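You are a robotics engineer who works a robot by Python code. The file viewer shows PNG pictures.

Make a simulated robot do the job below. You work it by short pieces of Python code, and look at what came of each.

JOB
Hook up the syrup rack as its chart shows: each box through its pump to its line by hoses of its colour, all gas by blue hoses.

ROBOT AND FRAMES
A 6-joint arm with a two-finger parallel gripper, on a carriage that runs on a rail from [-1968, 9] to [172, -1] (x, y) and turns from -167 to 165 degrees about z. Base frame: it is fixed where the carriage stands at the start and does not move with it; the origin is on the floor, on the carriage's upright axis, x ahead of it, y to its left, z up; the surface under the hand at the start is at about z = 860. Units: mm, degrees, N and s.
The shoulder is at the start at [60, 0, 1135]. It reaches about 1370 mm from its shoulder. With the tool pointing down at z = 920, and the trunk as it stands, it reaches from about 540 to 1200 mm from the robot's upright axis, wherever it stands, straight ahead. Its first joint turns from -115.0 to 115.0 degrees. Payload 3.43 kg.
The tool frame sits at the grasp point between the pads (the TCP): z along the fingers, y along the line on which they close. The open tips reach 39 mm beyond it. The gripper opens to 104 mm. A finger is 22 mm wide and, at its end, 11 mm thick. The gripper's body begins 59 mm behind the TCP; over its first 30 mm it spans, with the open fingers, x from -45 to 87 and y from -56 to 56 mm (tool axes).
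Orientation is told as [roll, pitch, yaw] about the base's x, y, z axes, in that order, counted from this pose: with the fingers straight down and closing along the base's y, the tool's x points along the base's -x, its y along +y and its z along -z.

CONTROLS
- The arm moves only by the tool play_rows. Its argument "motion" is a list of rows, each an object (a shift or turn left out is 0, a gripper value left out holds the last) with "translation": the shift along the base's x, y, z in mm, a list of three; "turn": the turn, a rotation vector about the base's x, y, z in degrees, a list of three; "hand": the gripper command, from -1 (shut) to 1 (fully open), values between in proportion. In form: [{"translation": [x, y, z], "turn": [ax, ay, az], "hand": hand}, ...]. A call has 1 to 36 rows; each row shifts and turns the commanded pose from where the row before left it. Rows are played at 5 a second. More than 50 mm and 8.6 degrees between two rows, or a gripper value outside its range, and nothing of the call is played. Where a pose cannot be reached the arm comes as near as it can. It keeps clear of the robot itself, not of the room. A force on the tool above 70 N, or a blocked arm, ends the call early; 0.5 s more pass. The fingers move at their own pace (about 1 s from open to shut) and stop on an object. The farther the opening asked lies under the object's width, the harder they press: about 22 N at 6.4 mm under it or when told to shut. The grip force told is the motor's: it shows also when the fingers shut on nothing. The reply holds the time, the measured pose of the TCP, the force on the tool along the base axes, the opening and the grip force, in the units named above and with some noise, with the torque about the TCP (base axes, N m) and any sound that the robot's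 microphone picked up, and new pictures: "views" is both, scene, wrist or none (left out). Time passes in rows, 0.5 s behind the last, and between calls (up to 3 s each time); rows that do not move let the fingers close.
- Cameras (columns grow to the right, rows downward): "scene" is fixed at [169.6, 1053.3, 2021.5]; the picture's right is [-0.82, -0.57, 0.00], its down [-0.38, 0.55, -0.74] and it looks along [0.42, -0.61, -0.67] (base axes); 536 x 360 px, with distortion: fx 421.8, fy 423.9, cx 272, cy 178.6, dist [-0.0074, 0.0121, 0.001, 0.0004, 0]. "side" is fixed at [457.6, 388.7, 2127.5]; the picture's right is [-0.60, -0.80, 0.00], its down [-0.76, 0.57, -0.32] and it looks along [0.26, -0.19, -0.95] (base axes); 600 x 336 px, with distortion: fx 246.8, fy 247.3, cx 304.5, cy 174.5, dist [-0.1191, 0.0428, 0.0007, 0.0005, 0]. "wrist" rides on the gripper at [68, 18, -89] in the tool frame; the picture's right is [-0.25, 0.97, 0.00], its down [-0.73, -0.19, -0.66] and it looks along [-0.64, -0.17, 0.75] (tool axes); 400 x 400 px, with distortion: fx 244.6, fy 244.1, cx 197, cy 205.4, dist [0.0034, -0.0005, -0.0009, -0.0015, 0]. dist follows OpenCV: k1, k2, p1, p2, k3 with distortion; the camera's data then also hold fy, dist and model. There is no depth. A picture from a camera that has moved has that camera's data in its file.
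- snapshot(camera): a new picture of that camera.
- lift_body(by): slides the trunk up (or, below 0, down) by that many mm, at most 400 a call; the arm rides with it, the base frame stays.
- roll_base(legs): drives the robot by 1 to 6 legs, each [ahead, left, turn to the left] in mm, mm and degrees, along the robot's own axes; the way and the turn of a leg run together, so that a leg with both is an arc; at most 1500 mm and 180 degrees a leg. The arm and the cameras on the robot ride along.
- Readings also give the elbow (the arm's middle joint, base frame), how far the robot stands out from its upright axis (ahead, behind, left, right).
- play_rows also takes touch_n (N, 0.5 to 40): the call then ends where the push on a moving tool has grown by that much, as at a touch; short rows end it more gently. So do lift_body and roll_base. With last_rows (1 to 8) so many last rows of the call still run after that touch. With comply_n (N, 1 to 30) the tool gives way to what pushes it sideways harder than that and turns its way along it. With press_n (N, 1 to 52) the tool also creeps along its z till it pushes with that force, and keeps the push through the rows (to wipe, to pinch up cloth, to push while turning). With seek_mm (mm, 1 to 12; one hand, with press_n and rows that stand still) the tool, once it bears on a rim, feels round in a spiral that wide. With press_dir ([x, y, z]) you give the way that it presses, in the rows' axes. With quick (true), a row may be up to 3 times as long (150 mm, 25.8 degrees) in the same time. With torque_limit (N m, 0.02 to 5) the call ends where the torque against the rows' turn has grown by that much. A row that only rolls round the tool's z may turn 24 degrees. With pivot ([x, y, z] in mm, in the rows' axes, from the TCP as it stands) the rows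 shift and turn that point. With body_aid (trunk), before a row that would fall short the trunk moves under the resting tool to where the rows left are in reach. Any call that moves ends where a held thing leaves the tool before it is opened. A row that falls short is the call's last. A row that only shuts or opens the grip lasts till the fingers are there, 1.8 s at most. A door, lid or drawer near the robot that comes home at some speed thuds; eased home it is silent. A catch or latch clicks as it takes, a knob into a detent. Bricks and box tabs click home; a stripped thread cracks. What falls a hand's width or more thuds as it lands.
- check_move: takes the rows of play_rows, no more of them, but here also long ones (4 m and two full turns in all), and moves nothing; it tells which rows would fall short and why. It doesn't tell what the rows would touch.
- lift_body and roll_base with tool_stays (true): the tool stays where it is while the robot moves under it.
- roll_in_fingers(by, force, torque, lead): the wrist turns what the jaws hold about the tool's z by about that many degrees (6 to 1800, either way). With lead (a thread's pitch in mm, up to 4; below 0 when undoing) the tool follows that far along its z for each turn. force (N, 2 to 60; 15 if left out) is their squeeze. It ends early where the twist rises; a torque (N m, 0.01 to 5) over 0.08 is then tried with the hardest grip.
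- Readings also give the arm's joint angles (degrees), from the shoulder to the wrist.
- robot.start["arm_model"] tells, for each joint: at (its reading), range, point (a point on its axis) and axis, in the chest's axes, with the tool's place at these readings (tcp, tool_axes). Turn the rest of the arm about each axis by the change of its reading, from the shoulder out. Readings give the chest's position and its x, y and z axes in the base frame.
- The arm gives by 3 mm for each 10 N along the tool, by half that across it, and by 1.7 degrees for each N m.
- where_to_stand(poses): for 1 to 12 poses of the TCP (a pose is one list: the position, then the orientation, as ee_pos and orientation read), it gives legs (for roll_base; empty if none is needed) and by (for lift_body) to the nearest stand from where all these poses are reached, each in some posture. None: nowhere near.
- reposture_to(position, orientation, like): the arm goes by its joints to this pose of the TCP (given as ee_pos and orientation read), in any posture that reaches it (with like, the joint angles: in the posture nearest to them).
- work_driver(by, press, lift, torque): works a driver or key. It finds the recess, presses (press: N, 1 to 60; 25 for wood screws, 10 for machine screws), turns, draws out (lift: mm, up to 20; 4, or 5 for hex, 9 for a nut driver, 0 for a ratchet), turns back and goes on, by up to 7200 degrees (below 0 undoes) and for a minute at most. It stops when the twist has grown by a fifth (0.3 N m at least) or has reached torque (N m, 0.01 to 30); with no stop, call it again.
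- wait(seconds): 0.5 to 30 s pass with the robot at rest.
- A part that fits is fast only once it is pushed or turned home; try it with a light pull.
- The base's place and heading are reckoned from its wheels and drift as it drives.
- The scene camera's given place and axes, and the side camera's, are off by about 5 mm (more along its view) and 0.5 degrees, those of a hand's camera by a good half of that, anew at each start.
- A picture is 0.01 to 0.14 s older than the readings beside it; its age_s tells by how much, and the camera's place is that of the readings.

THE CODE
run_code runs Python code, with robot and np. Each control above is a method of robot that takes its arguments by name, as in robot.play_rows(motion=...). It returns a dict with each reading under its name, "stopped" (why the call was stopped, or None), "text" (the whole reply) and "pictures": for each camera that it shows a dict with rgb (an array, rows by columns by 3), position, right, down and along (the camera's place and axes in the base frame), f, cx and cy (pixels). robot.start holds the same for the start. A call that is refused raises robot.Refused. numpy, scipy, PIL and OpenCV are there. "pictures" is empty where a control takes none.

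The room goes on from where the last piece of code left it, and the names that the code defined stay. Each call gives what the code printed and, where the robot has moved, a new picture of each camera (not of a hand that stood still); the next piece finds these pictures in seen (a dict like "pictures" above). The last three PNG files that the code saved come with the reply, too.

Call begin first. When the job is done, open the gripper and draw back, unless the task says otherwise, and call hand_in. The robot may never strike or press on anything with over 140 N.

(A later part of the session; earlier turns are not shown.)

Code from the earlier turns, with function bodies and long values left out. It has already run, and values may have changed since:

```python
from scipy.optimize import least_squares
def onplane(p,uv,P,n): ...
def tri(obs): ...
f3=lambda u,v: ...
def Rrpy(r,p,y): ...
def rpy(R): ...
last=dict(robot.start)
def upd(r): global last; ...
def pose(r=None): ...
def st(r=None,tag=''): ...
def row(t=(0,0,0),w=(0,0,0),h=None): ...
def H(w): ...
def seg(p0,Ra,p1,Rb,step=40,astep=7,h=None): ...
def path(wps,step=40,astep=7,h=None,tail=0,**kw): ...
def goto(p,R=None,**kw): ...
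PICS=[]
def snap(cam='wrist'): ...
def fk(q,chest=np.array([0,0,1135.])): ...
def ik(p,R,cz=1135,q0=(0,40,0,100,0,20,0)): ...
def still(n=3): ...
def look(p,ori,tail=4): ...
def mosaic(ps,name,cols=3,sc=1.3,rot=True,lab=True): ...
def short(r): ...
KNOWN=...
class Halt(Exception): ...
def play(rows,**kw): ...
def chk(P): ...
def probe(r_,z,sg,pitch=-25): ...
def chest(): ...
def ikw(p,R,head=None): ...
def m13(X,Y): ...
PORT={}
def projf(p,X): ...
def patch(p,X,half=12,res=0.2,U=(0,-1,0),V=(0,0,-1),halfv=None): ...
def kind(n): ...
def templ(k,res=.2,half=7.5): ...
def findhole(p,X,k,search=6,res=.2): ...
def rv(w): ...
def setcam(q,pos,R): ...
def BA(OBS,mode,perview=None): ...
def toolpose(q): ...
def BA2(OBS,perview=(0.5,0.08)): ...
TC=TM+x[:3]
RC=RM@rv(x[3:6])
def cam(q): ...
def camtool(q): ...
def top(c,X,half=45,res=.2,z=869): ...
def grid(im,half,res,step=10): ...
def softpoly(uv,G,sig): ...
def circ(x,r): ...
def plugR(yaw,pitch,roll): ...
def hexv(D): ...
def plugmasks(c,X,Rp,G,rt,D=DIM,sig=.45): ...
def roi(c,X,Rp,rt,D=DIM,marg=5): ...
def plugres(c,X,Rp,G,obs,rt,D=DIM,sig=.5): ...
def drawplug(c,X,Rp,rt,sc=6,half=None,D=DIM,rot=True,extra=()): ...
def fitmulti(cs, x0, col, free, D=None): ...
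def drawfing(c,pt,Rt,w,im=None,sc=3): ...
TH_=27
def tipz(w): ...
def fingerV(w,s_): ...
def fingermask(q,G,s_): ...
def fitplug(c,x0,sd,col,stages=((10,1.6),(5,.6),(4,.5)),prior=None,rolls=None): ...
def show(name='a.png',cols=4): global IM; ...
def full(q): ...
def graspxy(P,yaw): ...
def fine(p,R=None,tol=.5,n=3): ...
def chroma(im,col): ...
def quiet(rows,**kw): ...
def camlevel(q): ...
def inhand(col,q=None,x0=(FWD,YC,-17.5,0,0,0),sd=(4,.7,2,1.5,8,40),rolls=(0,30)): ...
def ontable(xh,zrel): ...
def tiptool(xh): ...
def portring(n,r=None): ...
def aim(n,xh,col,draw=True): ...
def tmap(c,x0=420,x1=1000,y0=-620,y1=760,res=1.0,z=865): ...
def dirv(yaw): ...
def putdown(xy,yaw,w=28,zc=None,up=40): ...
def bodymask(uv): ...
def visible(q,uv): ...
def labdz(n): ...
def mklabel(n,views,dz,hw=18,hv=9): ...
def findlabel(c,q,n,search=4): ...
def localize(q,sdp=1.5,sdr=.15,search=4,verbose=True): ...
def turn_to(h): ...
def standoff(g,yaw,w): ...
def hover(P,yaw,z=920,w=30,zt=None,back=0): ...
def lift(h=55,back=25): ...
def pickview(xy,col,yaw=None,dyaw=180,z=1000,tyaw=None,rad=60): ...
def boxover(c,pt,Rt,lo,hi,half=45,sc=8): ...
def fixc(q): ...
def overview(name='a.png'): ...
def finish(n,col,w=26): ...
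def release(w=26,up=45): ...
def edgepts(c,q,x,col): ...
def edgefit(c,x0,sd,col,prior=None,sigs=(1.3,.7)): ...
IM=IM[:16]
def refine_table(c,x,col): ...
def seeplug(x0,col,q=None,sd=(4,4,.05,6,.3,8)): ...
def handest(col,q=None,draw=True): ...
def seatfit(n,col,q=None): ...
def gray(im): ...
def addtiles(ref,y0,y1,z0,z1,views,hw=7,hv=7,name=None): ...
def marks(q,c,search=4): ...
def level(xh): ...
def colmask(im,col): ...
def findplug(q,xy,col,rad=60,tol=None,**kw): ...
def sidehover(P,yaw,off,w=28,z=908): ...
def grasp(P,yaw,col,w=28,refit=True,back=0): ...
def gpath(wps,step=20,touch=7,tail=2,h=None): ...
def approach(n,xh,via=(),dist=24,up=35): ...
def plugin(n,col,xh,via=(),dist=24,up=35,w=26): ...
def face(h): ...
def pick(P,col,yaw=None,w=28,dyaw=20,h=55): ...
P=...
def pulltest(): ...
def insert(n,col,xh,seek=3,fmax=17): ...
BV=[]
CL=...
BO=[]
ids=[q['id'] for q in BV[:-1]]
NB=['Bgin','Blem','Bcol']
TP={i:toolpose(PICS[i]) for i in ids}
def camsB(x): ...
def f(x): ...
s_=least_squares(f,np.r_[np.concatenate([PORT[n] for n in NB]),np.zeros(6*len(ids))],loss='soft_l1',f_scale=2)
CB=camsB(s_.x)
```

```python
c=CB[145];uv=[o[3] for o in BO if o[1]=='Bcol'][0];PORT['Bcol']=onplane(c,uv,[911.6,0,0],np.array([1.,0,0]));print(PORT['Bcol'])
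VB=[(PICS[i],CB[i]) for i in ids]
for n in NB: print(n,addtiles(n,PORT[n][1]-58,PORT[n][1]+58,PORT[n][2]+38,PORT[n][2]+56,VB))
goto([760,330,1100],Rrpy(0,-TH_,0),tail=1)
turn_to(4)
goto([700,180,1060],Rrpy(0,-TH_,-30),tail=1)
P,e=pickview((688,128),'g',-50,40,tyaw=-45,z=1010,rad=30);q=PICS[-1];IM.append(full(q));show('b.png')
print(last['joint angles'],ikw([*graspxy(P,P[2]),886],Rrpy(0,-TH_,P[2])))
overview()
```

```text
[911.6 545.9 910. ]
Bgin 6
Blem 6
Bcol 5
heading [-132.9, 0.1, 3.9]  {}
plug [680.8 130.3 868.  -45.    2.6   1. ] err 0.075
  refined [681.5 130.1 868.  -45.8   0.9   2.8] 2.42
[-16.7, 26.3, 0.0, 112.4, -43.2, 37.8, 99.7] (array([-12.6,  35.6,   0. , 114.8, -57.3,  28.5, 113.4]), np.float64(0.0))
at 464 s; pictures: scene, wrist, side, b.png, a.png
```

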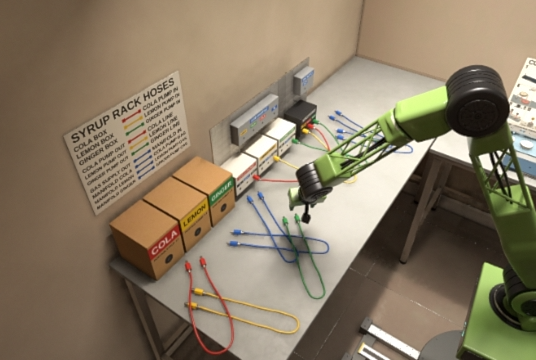

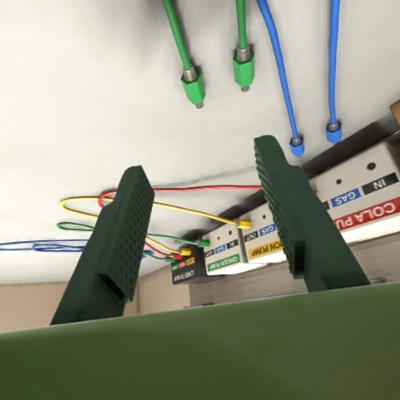

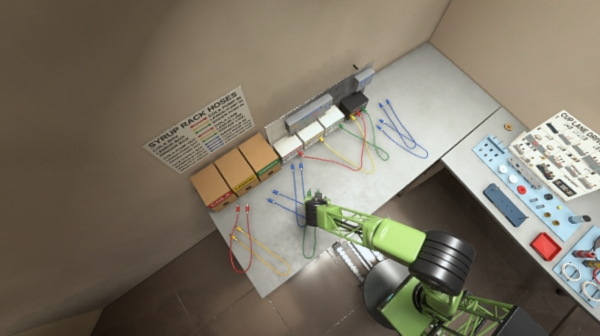

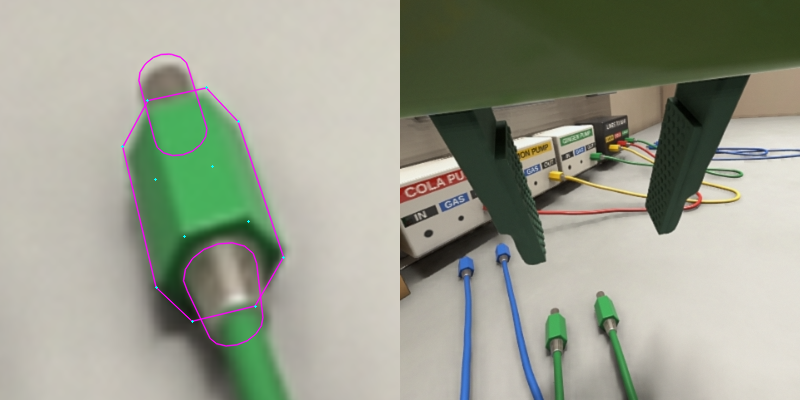

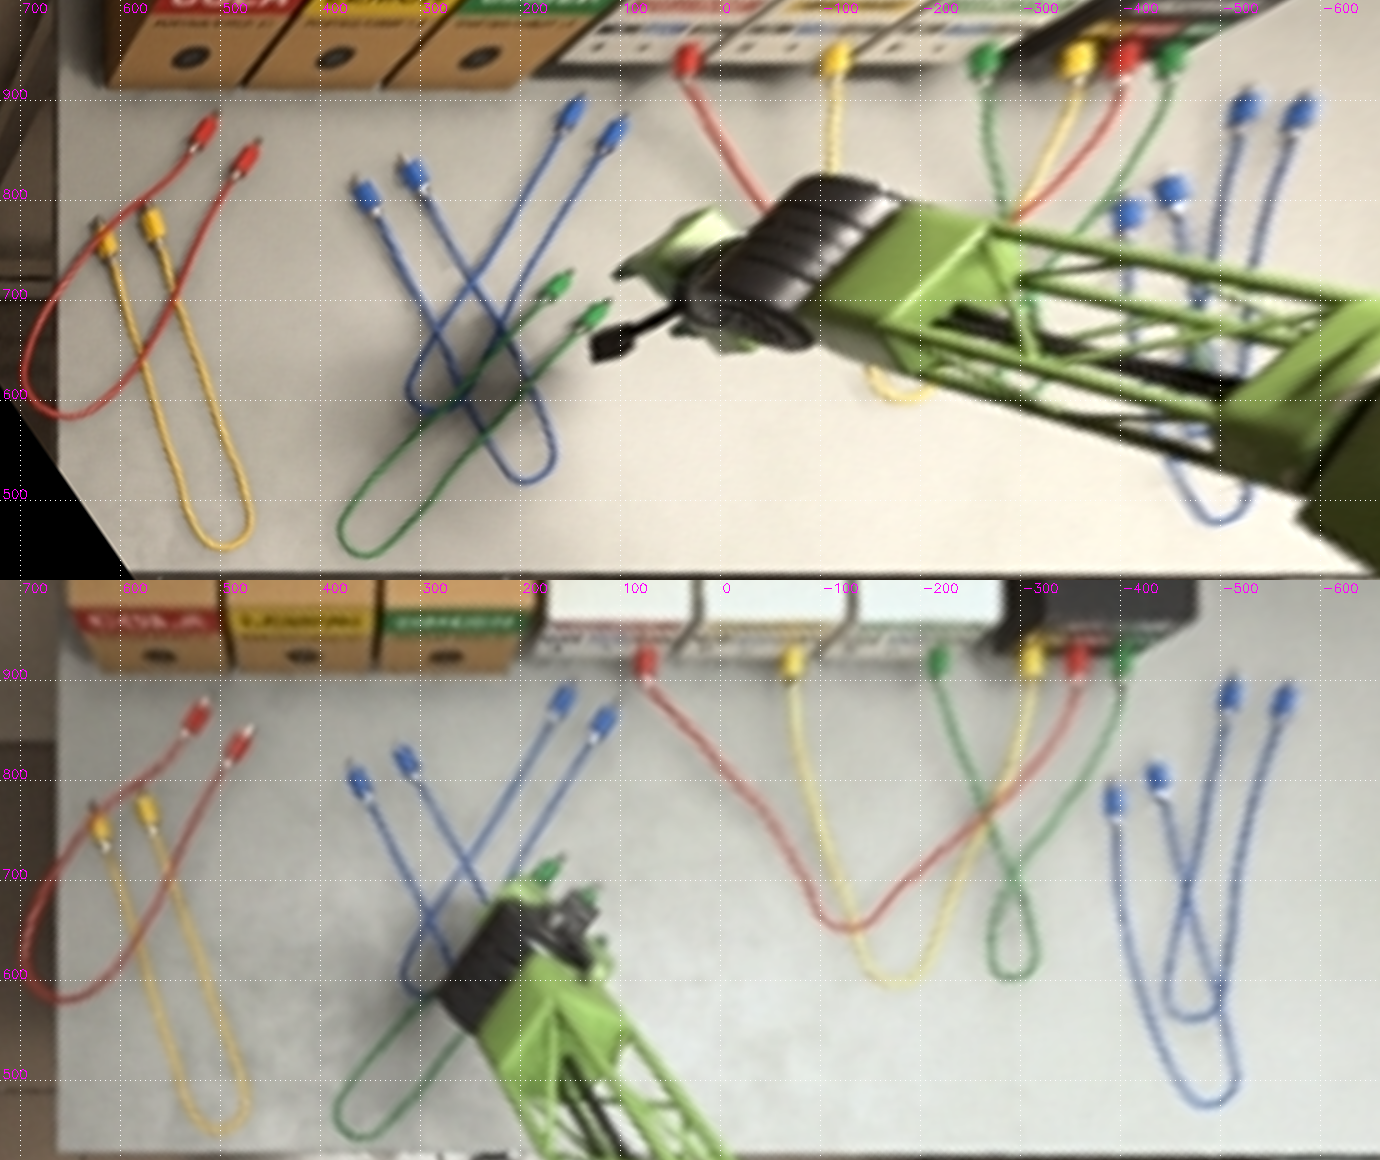

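```python
P,e=findplug(q,np.array([712,166.]),'g',yaw=-45,dyaw=30,rad=30)
try:
    xh=pick(P,'g',h=75)
    gpath([([720,220,1100],Rrpy(0,-TH_,-35)),([800,270,1100],Rrpy(0,-TH_,-10)),([835,270,1030],Rrpy(0,-TH_,0))]);print(last['joint angles'])
    approach('Bgin',xh);xh=handest('g');level(xh);e,k=aim('Bgin',xh,'g');IM.append(full(PICS[-1]))
finally: show('b.png')
overview()
```

```text
plug [710.6 167.1 868.  -44.2   5.4  -2. ] err 0.081
  refined [710.  167.5 868.  -46.3   0.2  -2.3] 2.33
plug [710.5 166.1 868.  -44.7   6.1  -0.9] err 0.161
  refined [710.1 166.5 868.  -42.7   0.5   2.5] 2.0
plug [709.7 166.8 867.9 -40.6   1.    2.1] err 0.169 edge 2.26
corr [-0.9 -1.6]
down 888.3 touch
grip t 471.4 pos [701.5, 171.9, 887.1] ori [-0.1, -27.1, -43.0] F [0.1, 0.1, 2.3] M [-0.07, -0.03, -0.01] w 18.5 19.8   []
hand est [ 10.2   0.5 -18.6   0.    6.3   0.2] score 2.34 w 18.5
[-14.2, 36.4, 0.0, 88.7, -17.0, 30.0, 31.1]
pre t 491.2 pos [847.4, 269.8, 926.4] ori [-0.2, -33.5, -0.1] F [-0.3, 0.4, 0.3] M [-0.01, -0.03, 0.0] w 18.5 19.8   []
hand est [  8.6   0.6 -17.5   0.    6.1  -1.2] score 1.86 w 18.5
loc cIN cGAS . . . . . . d [-0.77, 0.23, 0.79, 0.1, -0.02, 0.16] res 0.5
tip-port [-27.3   0.4   1.5] axis yaw/pitch [-0.   0.5]
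at 491 s; pictures: scene, wrist, side, b.png, a.png
```

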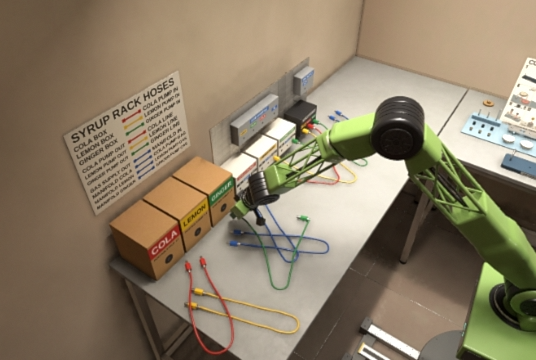

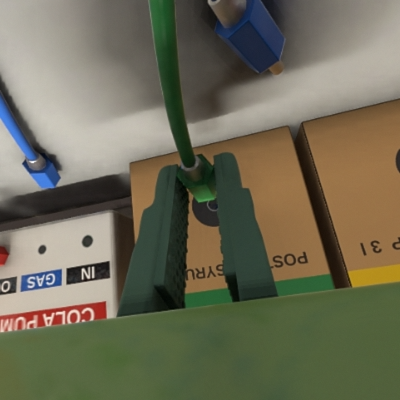

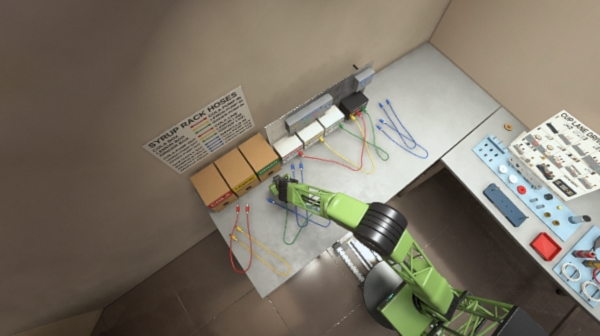

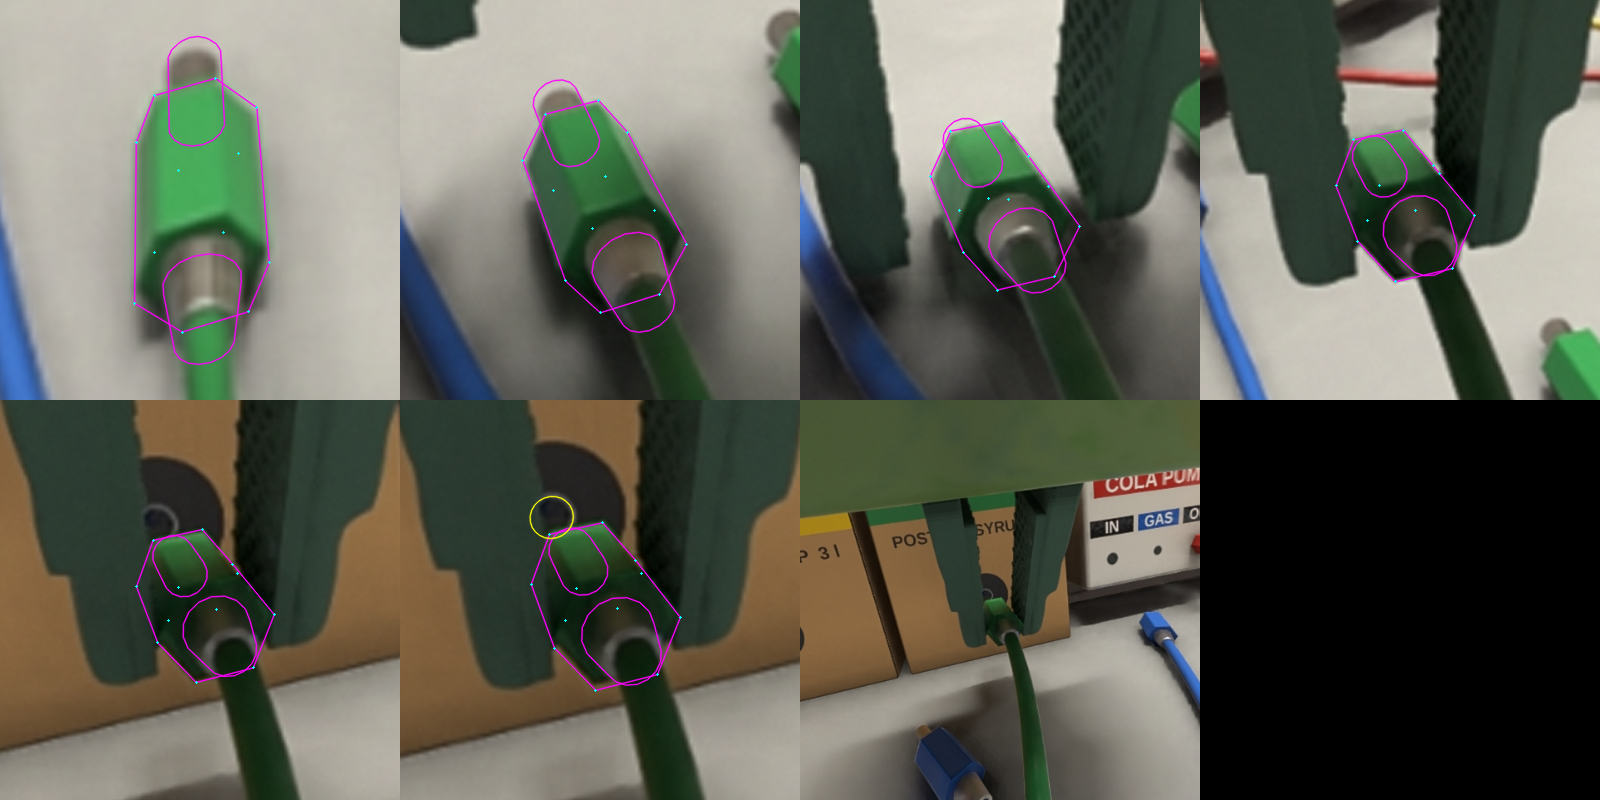

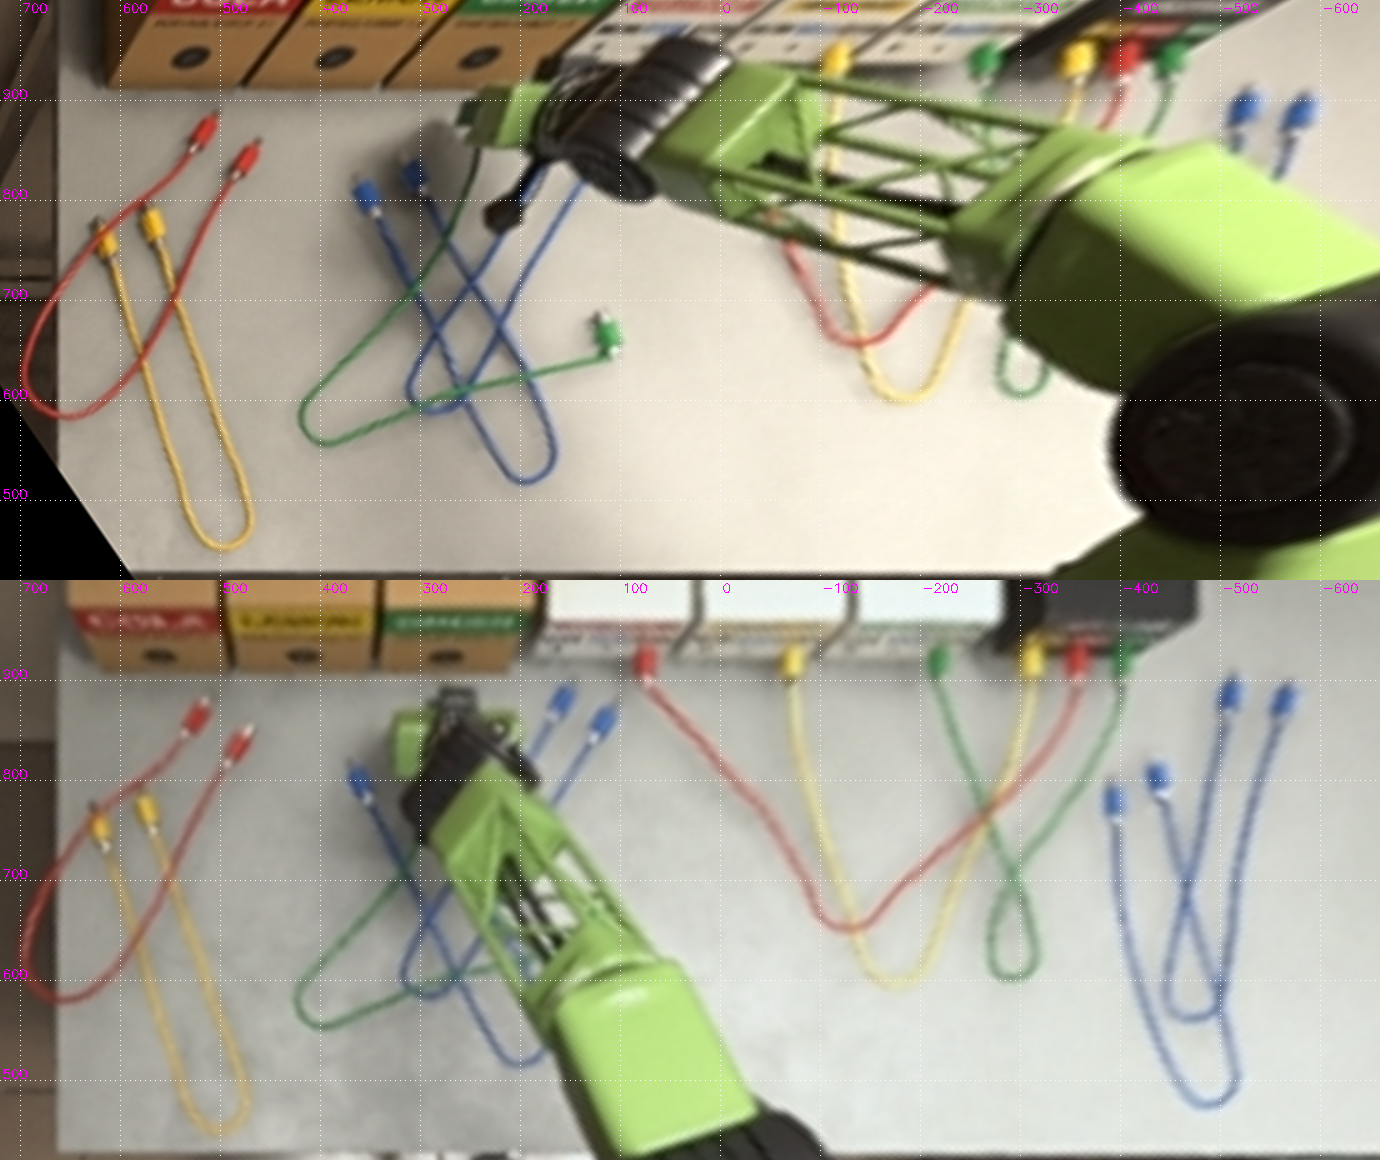

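```python
xh=np.array([9.5,.6,-18.1,0,6.2,0])
try:
    ok=insert('Bgin','g',xh,fmax=14)
    if ok: finish('Bgin','g');localize(PICS[-1])
finally: show('b.png')
```

```text
loc cIN cGAS . . . . . . d [-0.77, 0.23, 0.79, 0.1, -0.02, 0.16] res 0.5
tip-port [-26.3   0.4   0.9] axis yaw/pitch [-0.   0.4]
loc cIN cGAS . . . . . d [-0.86, 0.29, 0.1, 0.05, -0.01, 0.05] res 0.4
tip-port [-4.8  0.  -1.2] axis yaw/pitch [-0.2  0.3]
first push depth 6.2 free [-2.3, -0.3, 1.0]
EXTRA {'heard': 'snap'}
push 14.2 t 498.7 pos [887.5, 271.1, 925.9] ori [0.0, -33.0, -0.1] F [-2.6, 0.1, -0.5] M [-0.02, 0.02, 0.02] w 18.5 19.8 STOP: stopped in row 14: the force on the tool changed by as much as was asked; the commanded pose now lies on the row's line, as far along as the tool got [('heard', 'snap')]
loc cIN . . . d [-0.34, -0.66, 0.28, -0.03, -0.02, -0.02] res 0.4
tip-port [14.7  0.1 -0.3] axis yaw/pitch [-0.1 -0.1]
depth 14.7 heard snap ok True
pull: F [5.19, 2.96, -0.35] dx -0.2 cmd 2.0
back [887.3, 271.1, 925.6] [2.22, 2.32, -0.35]
seat Bgin gap -0.4 ang [-0.2 -0.8  1. ] 2.33 marks 13
loc cIN cGAS Blem . . . . . . . . . . d [-1.13, 0.59, -0.4, -0.02, -0.1, -0.02] res 1.2
at 504 s; pictures: scene, wrist, side, b.png
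```

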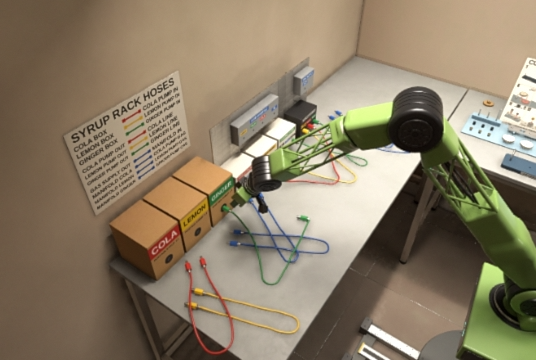

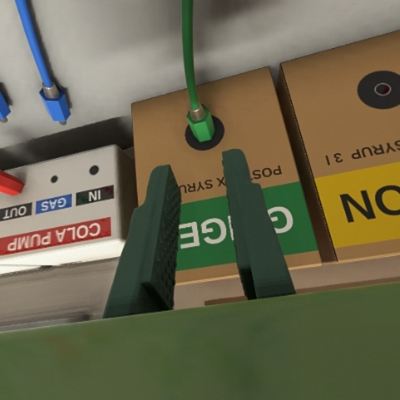

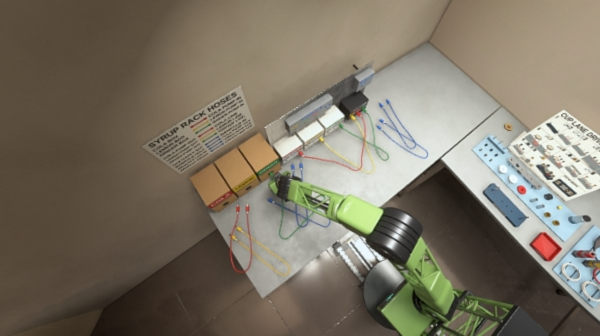

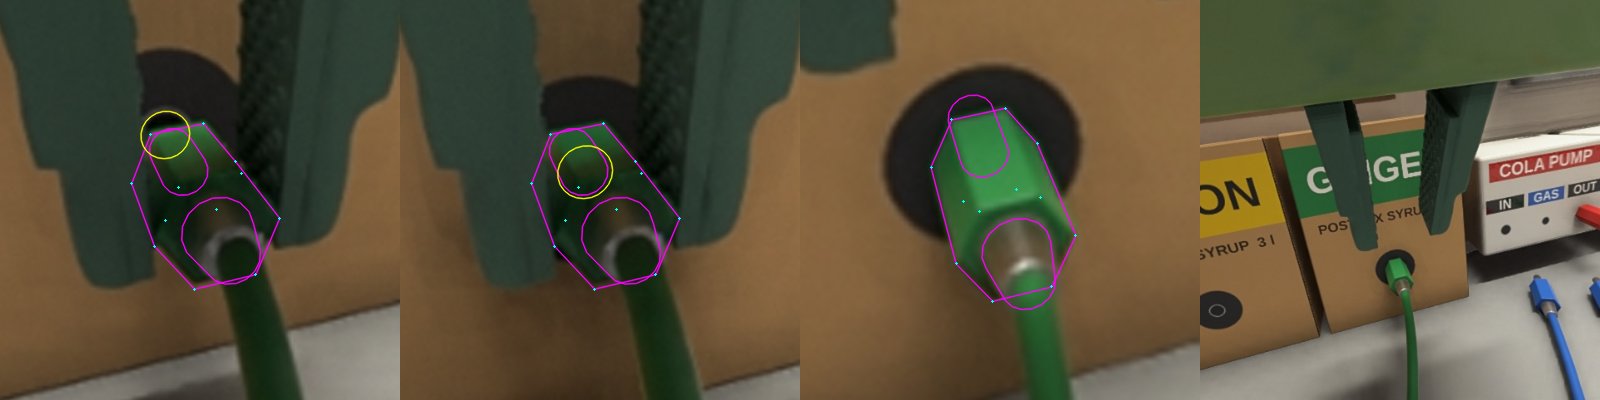

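```python
goto([800,150,1080],Rrpy(0,-TH_,0),tail=1)
def stand(x=None,h=None):
    X,Y,Hd=last['robot x, y, heading'];legs=[]
    if x is not None and abs(x-X)>10:
        if abs(Hd)>.5: legs.append([0,0,-Hd])
        legs.append([float(x-X),0,0]);h=Hd if h is None else h;Hd=0
    if h is not None and abs(h-Hd)>.5: legs.append([0,0,float(h-Hd)])
    if legs:
        r=upd(robot.roll_base(legs=legs));print('stand',r['robot x, y, heading'],r['ee_pos'],r['stopped'] or '',{k:r[k] for k in r if k not in KNOWN})
stand(-290,0)
for yw in (0,15,30): print(yw,ikw([649,112,886],Rrpy(0,-TH_,yw)))
print(ikw([892,-117,937],Rrpy(0,-TH_,0)))
P,e=pickview((660,115),'g',15,50,tyaw=0,z=1040,rad=40);q=PICS[-1];IM.append(full(q));show('b.png');print(last['joint angles'])
```

```text
stand [-288.7, -0.9, 0.1] [654.1, 90.3, 1079.7]  {}
0 (array([ -7.9,  39.7,   0. , 103.9, -21.1,  10.2,  28. ]), np.float64(0.0))
15 (array([ -6. ,  39.7,   0. , 103.9,  22.5,  10.4, -30. ]), np.float64(0.0))
30 (array([ -4.3,  40.2,   0. , 102.9,  43.1,  16.6, -65. ]), np.float64(0.0))
(array([ 6.8, 54.9,  0. , 59.8,  4.8, 38.6, -9.6]), np.float64(0.0))
plug [663.  114.4 868.   18.2   1.3   2.5] err 0.183
  refined [663.1 114.5 868.   19.7  -0.    3.1] 2.51
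[-8.7, 27.6, 0.0, 105.4, -11.0, 20.7, 18.3]
at 510 s; pictures: scene, wrist, side, b.png
```

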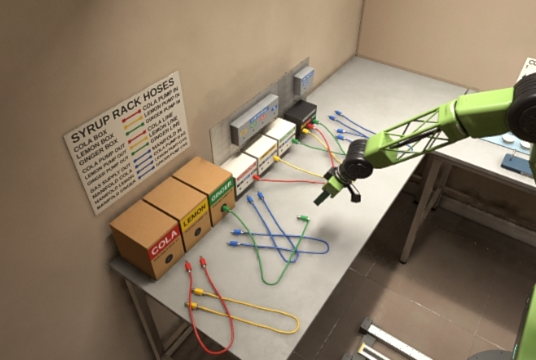

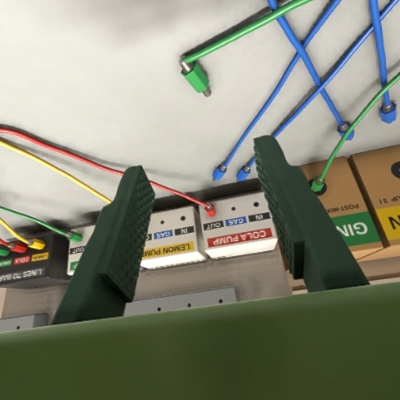

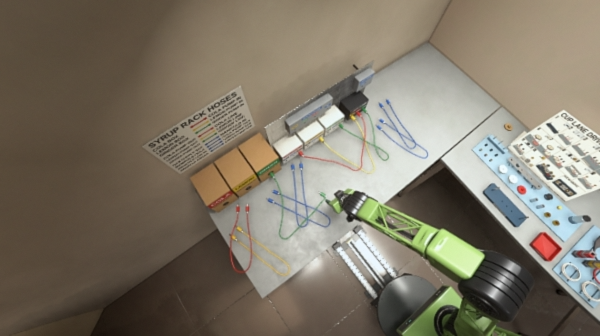

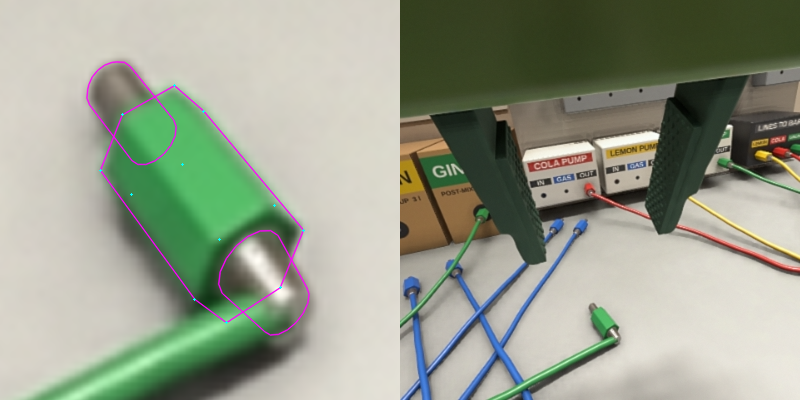

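```python
try:
    xh=pick(P,'g',h=75);IM.append(full(PICS[-1]))
    gpath([([660,70,1080],Rrpy(0,-TH_,0)),([720,-60,1100],Rrpy(0,-TH_,-15)),([830,-115,1030],Rrpy(0,-TH_,0))]);print(last['joint angles'])
    ok,xh=plugin('gIN','g',xh)
finally: show('b.png')
if ok: goto([780,-120,1120],None);overview()
```

```text
plug [662.  114.6 868.   19.4   1.   -0.6] err 0.176
  refined [661.9 114.7 868.   18.8  -0.4   0.5] 1.91
plug [661.4 115.3 868.   18.6  -0.2   2.5] err 0.188 edge 2.25
corr [ 0.1 -0.7]
down 887.1 touch
grip t 517.8 pos [652.4, 110.1, 885.9] ori [0.0, -27.1, 19.0] F [-0.2, 1.8, 2.4] M [0.01, -0.02, 0.02] w 18.4 20.4   []
hand est [ 10.9   0.7 -19.3   0.    0.    4.8] score 1.79 w 18.4
[7.1, 46.2, 0.0, 67.7, 4.7, 39.4, -9.4]
pre t 541.8 pos [851.3, -116.5, 938.6] ori [0.0, -26.9, 0.0] F [0.0, -0.1, -1.2] M [0.03, -0.01, 0.0] w 18.4 20.6   []
hand est [ 10.8   0.7 -19.3   0.   -0.1   3.5] score 1.71 w 18.4
loc lGAS . . . . d [0.21, -0.46, 0.48, -0.04, 0.0, 0.02] res 0.4
tip-port [-24.9   0.7   0.6] axis yaw/pitch [ 0.  -0.1]
loc lGAS . . . d [-0.25, 0.76, 0.15, 0.0, 0.01, 0.03] res 0.3
tip-port [-5.2  0.5  0.4] axis yaw/pitch [ 0.  -0.1]
first push depth 6.2 free [-2.7, 0.7, 1.1]
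EXTRA {'heard': 'snap'}
push 16.0 t 549.4 pos [892.7, -118.6, 937.7] ori [0.0, -26.7, 0.2] F [-4.1, 2.1, 1.3] M [0.01, 0.02, 0.05] w 18.4 20.1 STOP: stopped in row 13: the force on the tool changed by as much as was asked; the commanded pose now lies on the row's line, as far along as the tool got [('heard', 'snap')]
loc . . . . d [-0.64, 0.91, -0.07, 0.05, -0.0, -0.01] res 0.2
tip-port [14.5  0.1 -0.6] axis yaw/pitch [ 0.3 -0.2]
depth 14.5 heard snap ok True
pull: F [5.64, 3.02, -0.52] dx -0.1 cmd 2.8
back [892.7, -118.5, 937.6] [-2.81, 2.63, -0.32]
seat gIN gap -0.4 ang [ 0.2 -0.7  0.3] 2.19 marks 12
at 557 s; pictures: scene, wrist, side, b.png, a.png
```

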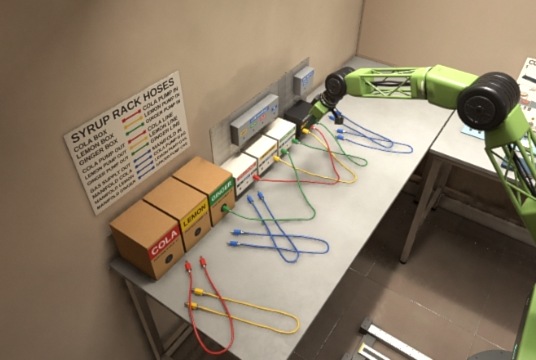

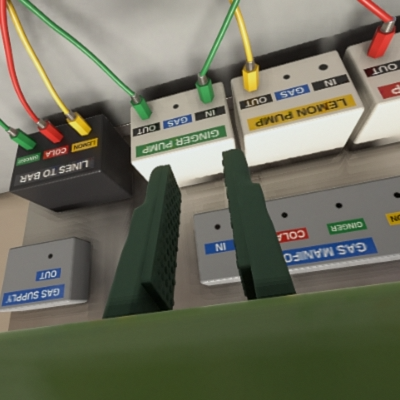

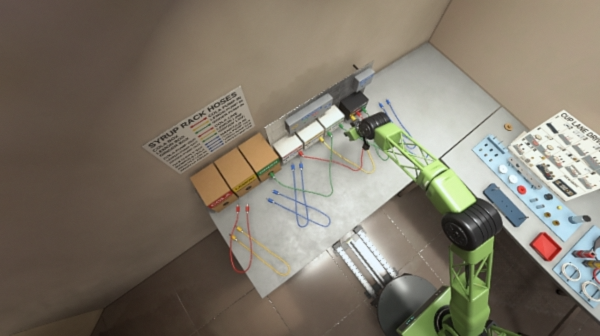

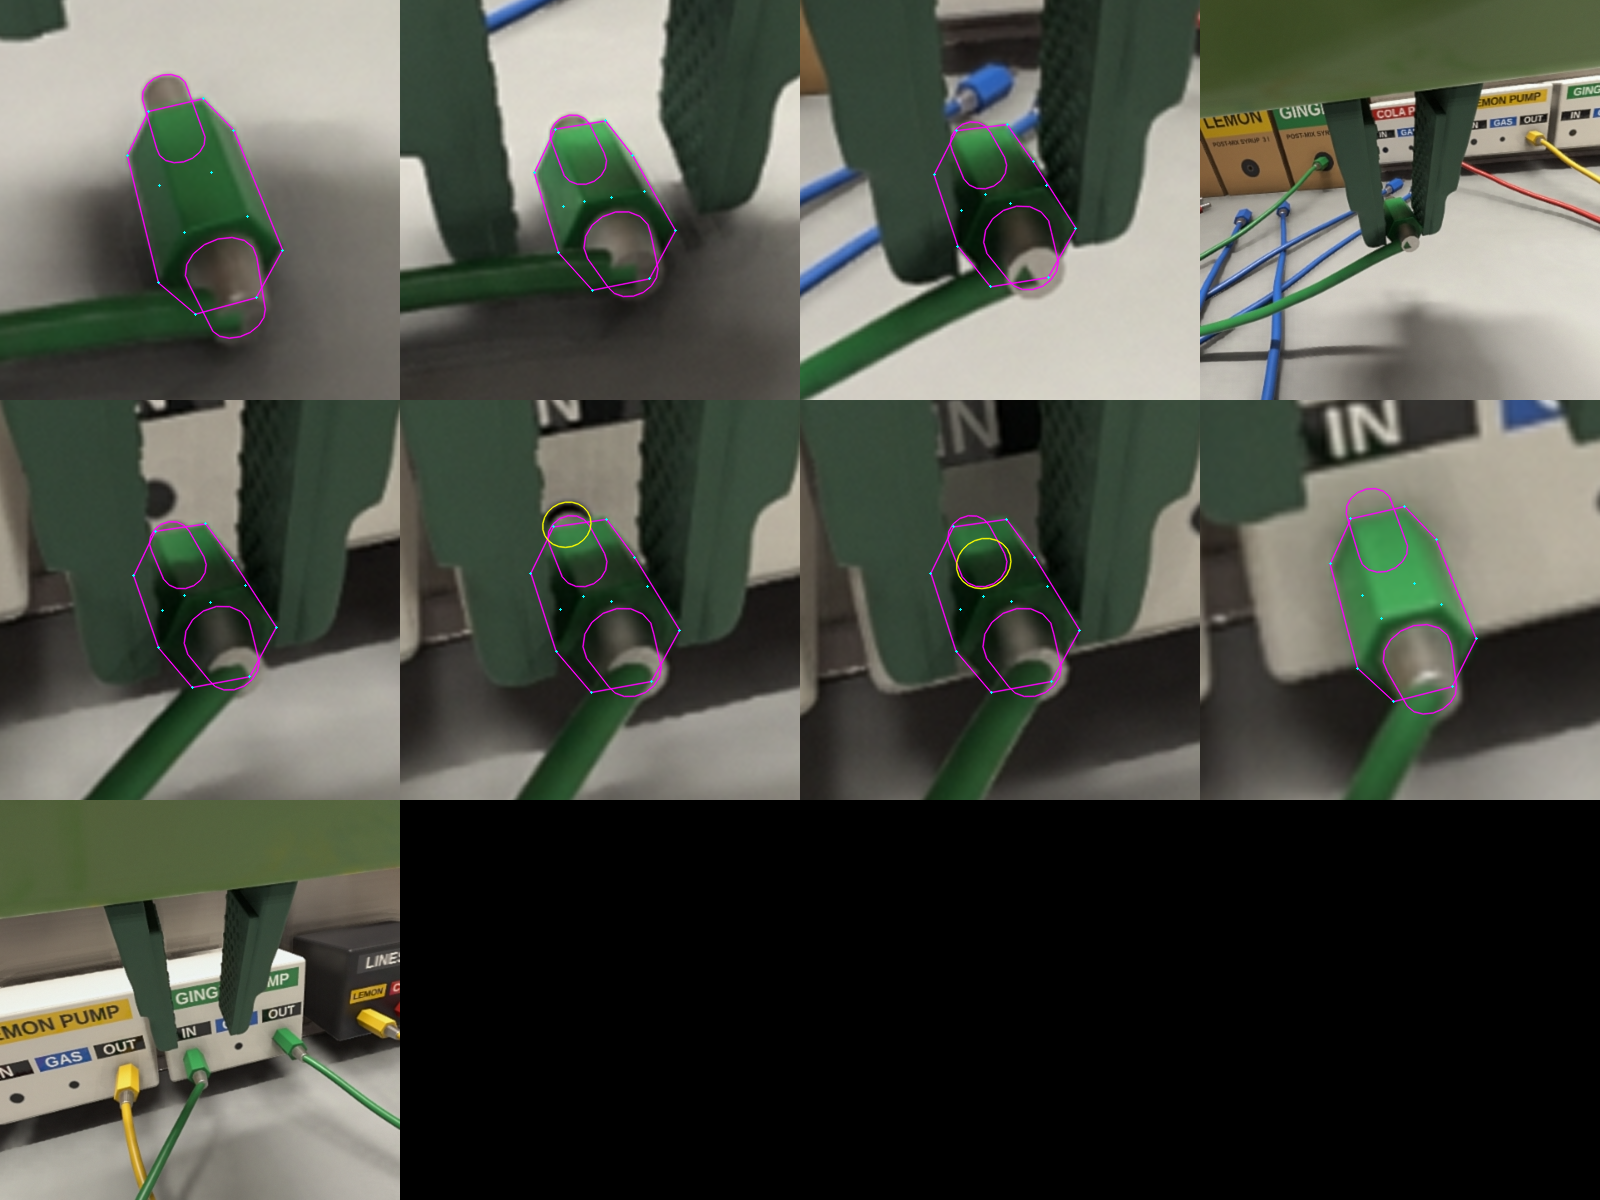

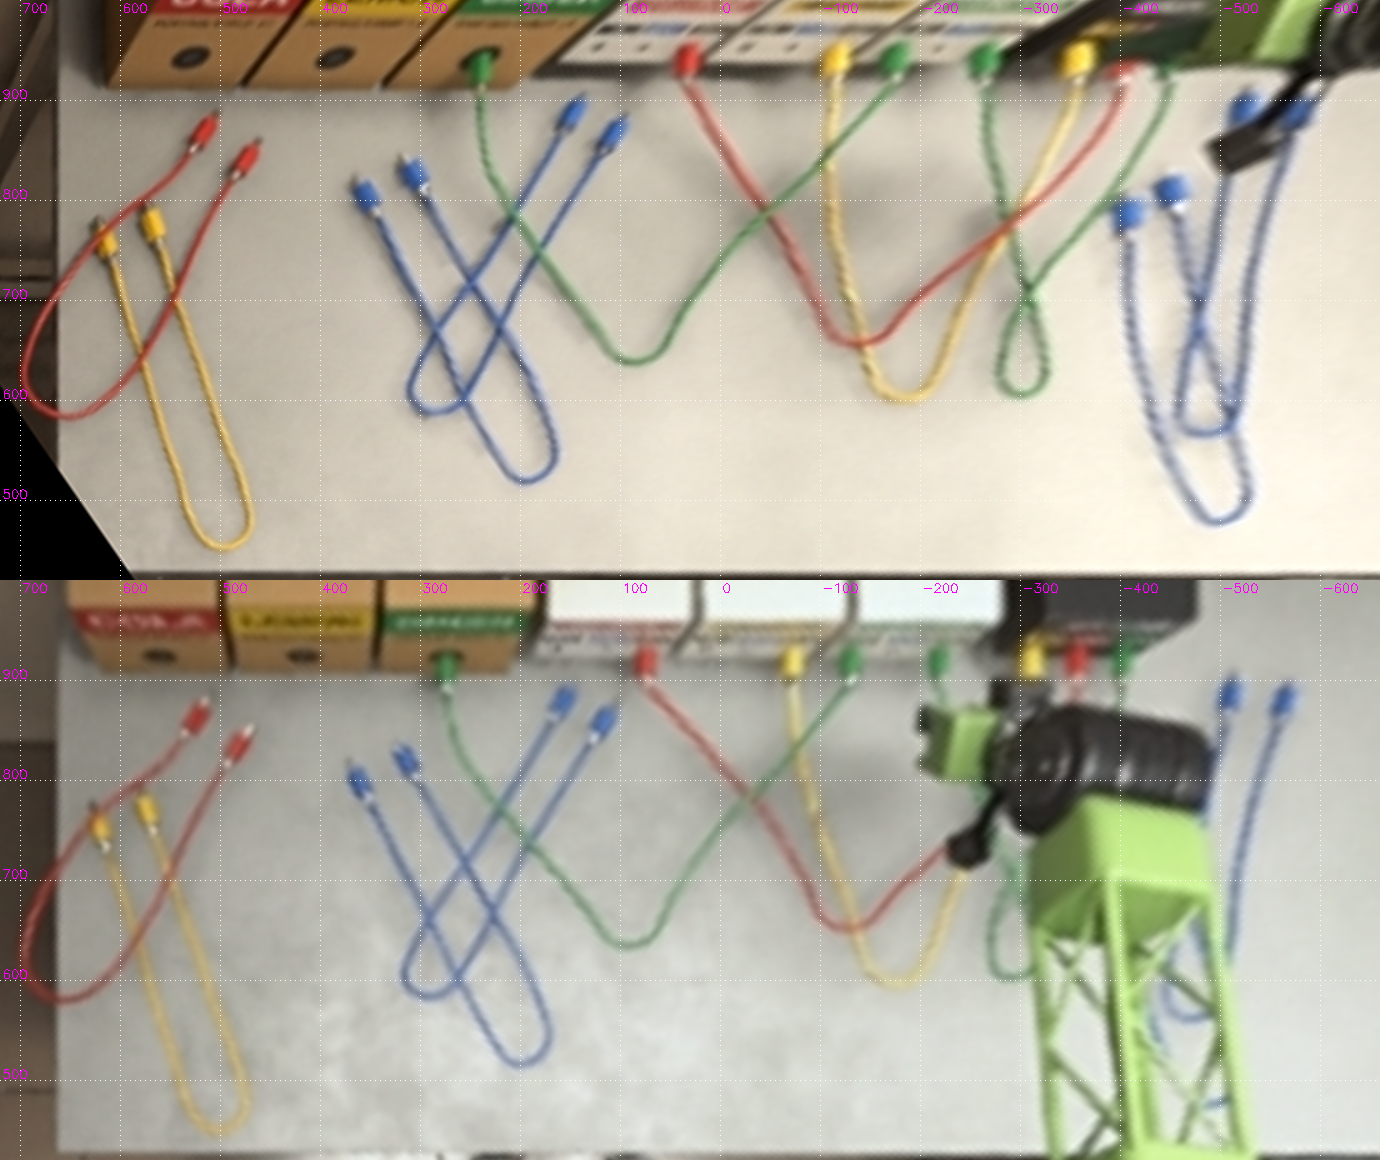

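```python
goto([640,0,1120],Rrpy(0,-TH_,0),tail=1)
stand(-130,9)
q=look((800,150,1030),(0,-TH_,0));localize(q,sdp=5,sdr=.4,search=10)
try:
    xh=pick((822,310,28),'b',h=75)
    gpath([([770,250,1100],Rrpy(0,-TH_,15)),([760,80,1130],Rrpy(0,-TH_,-10)),([835,-18,1030],Rrpy(0,-TH_,0))]);print(last['joint angles'])
    approach('lGAS',xh,dist=22);xh=handest('b');level(xh);e,k=aim('lGAS',xh,'b');IM.append(full(PICS[-1]))
finally: show('b.png')
overview()
```

```text
stand [-130.1, -1.2, 9.3] [786.6, 144.9, 1121.8]  {}
loc cGAS lIN lGAS . . . . . . . d [-1.53, -0.69, 0.38, 0.08, -0.15, 0.11] res 0.7
plug [822.9 307.2 868.   30.4   0.7  -2. ] err 0.158
  refined [822.9 307.2 868.   29.8  -0.7  -0.2] 1.81
plug [824.  307.3 868.   29.9   0.2  -0.1] err 0.142 edge 2.33
corr [ 1.5 -0.9]
down 887.2 touch
grip t 570.4 pos [814.6, 301.1, 886.0] ori [-0.1, -27.1, 29.5] F [-0.6, -0.3, 2.5] M [0.02, 0.0, 0.0] w 18.4 21.0   []
hand est [  9.8   0.6 -19.    0.    0.3   2.4] score 1.95 w 18.4
[11.2, 33.6, 0.0, 94.9, 2.4, 24.5, -4.0]
pre t 596.5 pos [856.9, -19.8, 936.2] ori [0.4, -27.5, -0.4] F [-0.5, 0.5, -0.9] M [0.01, 0.0, -0.03] w 18.4 20.4   []
hand est [  9.    0.7 -18.6   0.    0.2   1.9] score 2.02 w 18.4
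loc lIN gGAS . . . . d [0.02, -0.15, 0.2, -0.0, -0.01, 0.05] res 0.3
tip-port [-21.6   0.2  -0.3] axis yaw/pitch [-0.1  0.3]
at 597 s; pictures: scene, wrist, side, b.png, a.png
```

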